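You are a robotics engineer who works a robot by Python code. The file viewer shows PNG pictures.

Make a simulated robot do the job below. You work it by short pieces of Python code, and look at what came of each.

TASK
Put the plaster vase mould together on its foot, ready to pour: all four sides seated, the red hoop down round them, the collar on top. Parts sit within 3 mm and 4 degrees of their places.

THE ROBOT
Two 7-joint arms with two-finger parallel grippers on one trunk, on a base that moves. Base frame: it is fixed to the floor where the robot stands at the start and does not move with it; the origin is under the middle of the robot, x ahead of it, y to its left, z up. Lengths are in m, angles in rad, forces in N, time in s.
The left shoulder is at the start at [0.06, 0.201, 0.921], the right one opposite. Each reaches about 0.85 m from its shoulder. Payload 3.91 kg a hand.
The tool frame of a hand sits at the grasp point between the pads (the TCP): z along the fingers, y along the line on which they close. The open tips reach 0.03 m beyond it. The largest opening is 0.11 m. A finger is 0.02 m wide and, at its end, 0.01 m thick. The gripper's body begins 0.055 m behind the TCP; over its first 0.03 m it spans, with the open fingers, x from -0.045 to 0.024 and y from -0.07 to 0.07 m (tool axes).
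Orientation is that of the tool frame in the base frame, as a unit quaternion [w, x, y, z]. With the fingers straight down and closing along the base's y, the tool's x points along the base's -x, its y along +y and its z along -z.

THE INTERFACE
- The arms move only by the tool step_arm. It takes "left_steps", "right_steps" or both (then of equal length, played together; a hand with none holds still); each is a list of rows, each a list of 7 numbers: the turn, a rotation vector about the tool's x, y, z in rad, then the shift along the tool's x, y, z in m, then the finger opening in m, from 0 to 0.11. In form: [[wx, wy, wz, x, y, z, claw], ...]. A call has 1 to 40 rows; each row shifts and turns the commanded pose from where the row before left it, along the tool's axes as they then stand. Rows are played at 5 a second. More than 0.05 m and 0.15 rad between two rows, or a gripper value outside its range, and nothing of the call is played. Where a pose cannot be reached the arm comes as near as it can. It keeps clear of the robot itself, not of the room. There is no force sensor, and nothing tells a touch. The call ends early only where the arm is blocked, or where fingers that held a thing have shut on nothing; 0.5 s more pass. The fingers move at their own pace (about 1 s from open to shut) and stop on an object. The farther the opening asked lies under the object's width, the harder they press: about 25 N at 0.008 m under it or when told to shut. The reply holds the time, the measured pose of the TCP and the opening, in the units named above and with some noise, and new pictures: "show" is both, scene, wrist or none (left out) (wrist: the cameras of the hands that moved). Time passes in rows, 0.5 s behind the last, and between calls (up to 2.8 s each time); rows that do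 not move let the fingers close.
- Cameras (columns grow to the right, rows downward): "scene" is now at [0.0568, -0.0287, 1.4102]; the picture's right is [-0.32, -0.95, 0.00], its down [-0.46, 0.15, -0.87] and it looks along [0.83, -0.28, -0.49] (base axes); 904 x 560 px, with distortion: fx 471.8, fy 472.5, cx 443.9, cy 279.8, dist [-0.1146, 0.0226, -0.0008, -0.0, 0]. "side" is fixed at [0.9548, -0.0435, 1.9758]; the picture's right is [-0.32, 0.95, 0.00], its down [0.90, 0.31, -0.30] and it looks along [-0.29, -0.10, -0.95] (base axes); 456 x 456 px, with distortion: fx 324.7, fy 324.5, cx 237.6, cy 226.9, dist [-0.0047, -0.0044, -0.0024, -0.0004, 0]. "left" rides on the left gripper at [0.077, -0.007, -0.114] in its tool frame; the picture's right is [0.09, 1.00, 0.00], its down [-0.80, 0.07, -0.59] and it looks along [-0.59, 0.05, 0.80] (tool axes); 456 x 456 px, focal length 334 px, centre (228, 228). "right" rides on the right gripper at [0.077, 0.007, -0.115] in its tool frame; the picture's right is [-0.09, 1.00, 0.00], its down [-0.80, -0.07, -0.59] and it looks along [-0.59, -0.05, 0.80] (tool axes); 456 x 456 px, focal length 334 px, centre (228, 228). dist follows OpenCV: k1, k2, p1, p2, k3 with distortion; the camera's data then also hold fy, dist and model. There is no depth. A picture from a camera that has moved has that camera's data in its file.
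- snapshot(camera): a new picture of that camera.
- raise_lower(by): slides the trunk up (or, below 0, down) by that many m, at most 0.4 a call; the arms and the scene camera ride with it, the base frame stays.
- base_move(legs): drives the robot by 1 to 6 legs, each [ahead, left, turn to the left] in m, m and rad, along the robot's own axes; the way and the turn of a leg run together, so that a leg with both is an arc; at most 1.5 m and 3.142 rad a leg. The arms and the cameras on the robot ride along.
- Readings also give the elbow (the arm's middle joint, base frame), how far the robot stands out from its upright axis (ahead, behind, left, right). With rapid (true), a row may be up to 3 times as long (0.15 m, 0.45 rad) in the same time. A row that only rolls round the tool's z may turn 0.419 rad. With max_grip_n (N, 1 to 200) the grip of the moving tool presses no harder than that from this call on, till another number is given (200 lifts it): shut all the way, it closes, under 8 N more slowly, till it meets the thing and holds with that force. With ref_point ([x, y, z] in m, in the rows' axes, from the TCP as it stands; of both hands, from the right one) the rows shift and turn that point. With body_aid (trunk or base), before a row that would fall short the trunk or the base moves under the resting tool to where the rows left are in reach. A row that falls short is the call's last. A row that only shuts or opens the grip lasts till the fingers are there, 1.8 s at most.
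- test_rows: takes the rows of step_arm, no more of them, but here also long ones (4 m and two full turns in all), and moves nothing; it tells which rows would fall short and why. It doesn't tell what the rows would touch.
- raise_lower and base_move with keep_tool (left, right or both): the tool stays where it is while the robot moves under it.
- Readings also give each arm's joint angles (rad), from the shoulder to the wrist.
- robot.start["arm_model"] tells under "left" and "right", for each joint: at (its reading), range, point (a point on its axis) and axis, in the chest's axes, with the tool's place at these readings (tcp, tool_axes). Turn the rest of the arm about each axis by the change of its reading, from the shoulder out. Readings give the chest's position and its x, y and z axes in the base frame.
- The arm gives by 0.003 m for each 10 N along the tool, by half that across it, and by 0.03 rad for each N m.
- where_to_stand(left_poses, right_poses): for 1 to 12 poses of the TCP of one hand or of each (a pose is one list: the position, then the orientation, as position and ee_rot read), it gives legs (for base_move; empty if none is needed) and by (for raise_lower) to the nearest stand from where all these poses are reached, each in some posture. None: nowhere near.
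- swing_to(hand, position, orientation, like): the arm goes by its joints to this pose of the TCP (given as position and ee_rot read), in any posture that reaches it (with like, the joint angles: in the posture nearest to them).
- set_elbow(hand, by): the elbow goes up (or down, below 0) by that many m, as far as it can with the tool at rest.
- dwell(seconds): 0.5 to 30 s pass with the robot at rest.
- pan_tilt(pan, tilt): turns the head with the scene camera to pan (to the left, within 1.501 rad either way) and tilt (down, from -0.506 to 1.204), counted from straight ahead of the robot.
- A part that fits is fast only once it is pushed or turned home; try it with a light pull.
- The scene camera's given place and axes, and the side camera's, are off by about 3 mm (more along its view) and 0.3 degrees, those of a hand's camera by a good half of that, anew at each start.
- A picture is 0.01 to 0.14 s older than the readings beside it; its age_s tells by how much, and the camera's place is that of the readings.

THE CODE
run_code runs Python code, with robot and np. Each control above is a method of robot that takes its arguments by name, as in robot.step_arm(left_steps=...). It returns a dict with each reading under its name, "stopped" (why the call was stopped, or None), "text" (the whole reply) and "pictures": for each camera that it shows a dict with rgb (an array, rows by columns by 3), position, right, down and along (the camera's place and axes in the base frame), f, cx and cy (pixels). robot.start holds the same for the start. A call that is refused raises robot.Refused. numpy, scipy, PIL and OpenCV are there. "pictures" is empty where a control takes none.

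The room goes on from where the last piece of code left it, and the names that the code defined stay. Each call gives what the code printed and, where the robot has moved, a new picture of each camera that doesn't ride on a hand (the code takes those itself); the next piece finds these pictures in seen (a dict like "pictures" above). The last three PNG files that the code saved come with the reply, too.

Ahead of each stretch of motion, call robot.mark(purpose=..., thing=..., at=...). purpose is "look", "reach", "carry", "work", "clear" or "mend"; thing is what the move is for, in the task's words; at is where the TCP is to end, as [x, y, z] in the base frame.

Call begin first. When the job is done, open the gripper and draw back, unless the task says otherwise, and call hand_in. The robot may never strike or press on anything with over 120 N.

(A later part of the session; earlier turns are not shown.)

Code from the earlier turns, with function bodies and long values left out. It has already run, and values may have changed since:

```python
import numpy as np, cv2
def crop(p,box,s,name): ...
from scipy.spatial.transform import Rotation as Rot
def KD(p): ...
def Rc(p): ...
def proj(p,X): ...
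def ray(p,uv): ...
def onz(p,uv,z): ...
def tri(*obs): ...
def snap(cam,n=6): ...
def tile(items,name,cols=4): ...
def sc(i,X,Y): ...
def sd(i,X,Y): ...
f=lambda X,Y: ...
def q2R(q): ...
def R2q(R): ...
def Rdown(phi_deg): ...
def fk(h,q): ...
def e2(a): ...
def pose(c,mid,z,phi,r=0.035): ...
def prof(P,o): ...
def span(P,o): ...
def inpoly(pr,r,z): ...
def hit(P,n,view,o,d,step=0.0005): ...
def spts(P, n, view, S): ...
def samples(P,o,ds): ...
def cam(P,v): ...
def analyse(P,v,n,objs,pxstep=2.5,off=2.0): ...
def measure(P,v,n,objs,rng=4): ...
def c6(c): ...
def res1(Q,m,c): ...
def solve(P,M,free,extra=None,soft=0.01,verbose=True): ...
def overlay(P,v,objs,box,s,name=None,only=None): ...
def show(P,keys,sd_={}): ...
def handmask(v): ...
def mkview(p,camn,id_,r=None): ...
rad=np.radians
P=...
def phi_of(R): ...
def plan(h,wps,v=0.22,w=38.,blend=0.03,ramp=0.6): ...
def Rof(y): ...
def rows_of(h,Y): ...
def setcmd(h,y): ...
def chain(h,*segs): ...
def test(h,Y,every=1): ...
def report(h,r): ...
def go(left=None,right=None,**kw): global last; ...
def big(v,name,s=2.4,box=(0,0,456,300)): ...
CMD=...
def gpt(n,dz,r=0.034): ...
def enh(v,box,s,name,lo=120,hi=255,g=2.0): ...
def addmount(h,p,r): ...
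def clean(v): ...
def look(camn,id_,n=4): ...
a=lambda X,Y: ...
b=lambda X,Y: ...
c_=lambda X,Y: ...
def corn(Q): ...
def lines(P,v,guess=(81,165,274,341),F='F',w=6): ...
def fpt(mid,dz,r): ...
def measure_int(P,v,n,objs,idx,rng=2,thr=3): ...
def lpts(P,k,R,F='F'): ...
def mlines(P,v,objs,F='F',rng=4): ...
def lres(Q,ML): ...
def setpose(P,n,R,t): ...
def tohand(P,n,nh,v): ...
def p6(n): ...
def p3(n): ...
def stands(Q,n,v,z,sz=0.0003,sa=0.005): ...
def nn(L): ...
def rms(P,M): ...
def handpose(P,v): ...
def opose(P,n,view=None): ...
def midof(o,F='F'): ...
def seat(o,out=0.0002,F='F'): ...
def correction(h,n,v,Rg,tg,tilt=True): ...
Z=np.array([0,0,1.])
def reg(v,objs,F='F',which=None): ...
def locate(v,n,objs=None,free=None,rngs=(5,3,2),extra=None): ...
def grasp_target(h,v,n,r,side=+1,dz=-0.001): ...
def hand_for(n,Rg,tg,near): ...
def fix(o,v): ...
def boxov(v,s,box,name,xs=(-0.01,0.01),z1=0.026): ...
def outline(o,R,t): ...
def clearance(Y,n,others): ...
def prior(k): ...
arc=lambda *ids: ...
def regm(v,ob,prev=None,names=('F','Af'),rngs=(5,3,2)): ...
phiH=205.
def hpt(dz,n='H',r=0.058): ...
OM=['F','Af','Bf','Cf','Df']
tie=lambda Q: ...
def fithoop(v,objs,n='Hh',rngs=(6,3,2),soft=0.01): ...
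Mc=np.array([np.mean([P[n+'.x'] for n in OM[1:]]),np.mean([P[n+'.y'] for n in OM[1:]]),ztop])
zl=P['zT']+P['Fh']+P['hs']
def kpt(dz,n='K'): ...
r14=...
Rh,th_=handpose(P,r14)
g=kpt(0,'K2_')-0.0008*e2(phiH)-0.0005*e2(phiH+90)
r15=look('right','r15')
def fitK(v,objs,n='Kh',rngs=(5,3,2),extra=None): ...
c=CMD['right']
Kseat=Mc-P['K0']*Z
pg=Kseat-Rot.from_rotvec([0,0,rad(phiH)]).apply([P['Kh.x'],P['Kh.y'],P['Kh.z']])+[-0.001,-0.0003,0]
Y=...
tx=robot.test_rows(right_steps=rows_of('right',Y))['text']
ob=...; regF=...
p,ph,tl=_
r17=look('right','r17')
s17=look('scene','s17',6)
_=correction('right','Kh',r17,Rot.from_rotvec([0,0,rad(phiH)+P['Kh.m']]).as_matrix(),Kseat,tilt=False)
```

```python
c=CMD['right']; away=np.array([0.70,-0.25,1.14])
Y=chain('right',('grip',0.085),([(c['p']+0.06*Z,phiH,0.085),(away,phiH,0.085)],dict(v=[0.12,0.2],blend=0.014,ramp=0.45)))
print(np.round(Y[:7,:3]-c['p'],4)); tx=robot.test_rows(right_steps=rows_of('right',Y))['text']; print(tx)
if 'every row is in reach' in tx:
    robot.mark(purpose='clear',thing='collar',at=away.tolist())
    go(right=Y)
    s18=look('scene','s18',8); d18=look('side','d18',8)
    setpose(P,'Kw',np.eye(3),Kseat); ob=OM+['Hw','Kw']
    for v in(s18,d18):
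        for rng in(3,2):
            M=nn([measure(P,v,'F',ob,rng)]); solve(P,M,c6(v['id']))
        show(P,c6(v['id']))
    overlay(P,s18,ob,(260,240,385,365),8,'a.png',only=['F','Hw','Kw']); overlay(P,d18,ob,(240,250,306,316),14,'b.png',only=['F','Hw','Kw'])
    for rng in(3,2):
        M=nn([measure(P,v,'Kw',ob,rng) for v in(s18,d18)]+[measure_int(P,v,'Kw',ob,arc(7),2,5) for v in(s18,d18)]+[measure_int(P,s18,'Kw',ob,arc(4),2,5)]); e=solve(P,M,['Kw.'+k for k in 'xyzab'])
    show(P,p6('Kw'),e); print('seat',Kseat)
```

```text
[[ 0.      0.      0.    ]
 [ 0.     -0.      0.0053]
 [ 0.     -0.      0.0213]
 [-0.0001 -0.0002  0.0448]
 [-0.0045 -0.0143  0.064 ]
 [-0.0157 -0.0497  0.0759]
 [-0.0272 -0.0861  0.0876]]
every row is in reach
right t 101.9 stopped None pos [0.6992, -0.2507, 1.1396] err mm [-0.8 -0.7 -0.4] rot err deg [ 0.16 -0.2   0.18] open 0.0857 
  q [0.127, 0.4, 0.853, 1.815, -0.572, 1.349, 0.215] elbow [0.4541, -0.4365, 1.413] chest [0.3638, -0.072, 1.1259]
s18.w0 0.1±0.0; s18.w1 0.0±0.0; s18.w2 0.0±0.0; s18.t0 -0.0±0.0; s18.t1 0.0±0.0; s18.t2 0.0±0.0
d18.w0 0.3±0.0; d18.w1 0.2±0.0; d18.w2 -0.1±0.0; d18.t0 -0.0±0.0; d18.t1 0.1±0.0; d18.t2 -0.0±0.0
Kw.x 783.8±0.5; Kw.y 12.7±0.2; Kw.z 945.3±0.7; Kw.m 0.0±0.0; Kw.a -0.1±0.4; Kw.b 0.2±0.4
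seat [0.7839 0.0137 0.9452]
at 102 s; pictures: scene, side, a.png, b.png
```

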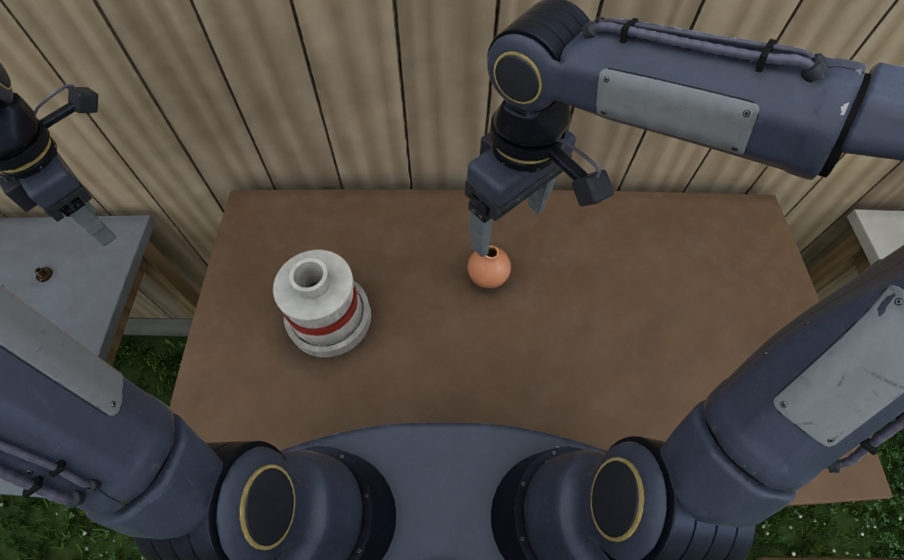

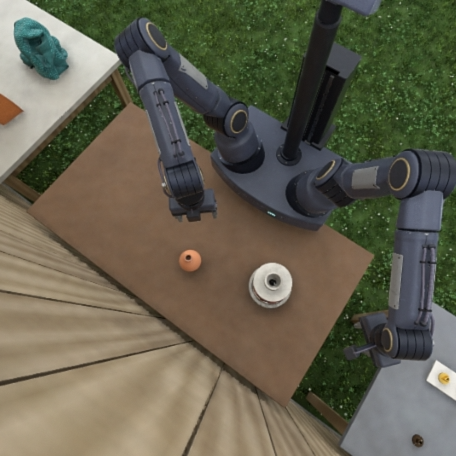

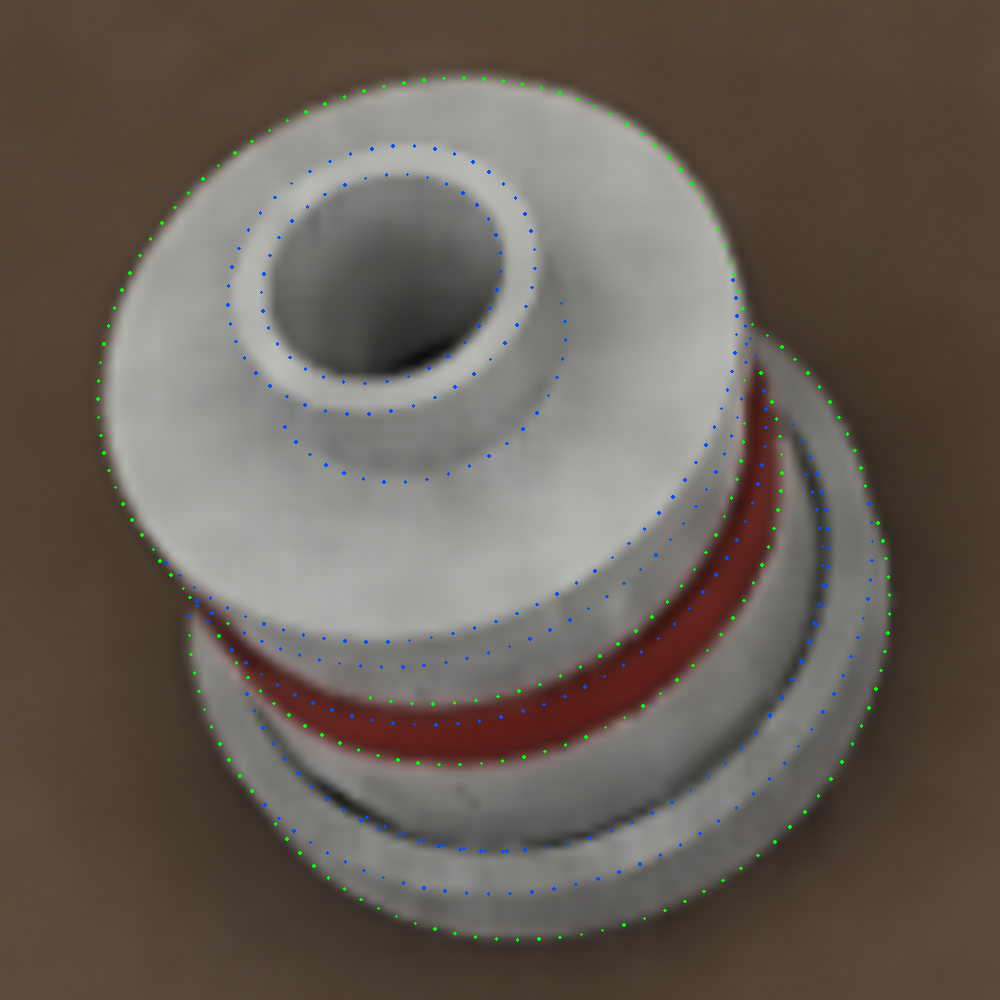

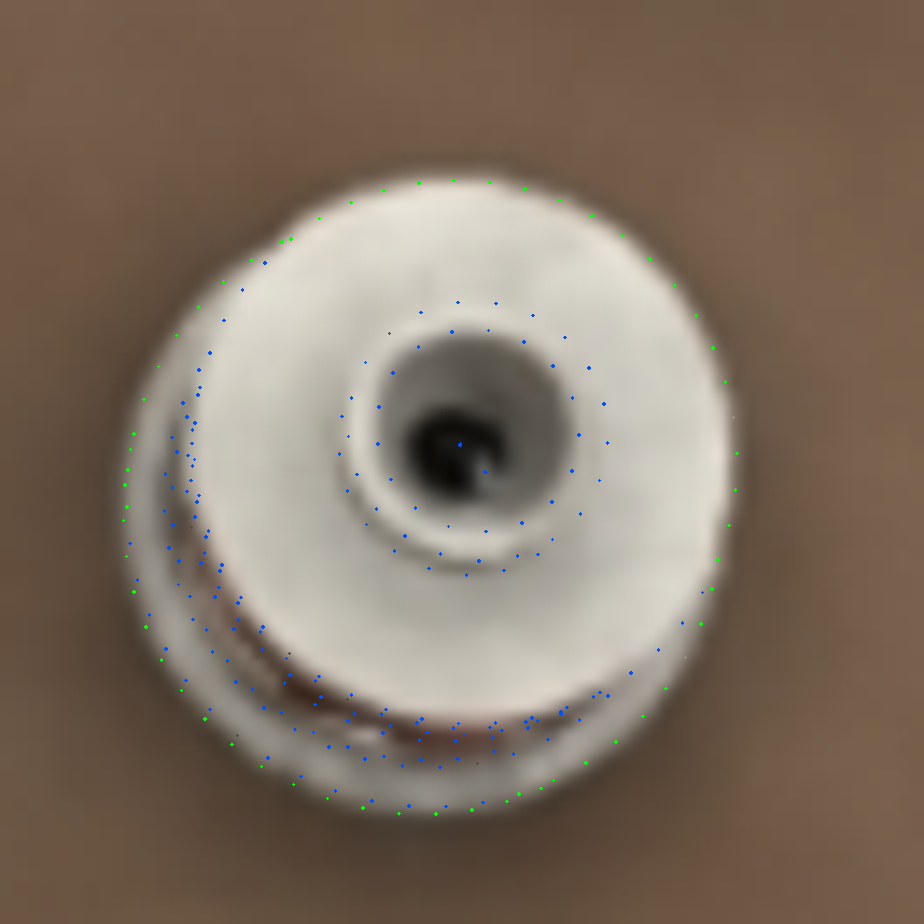

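Request:
hand_in()

```text
Handed in.
```

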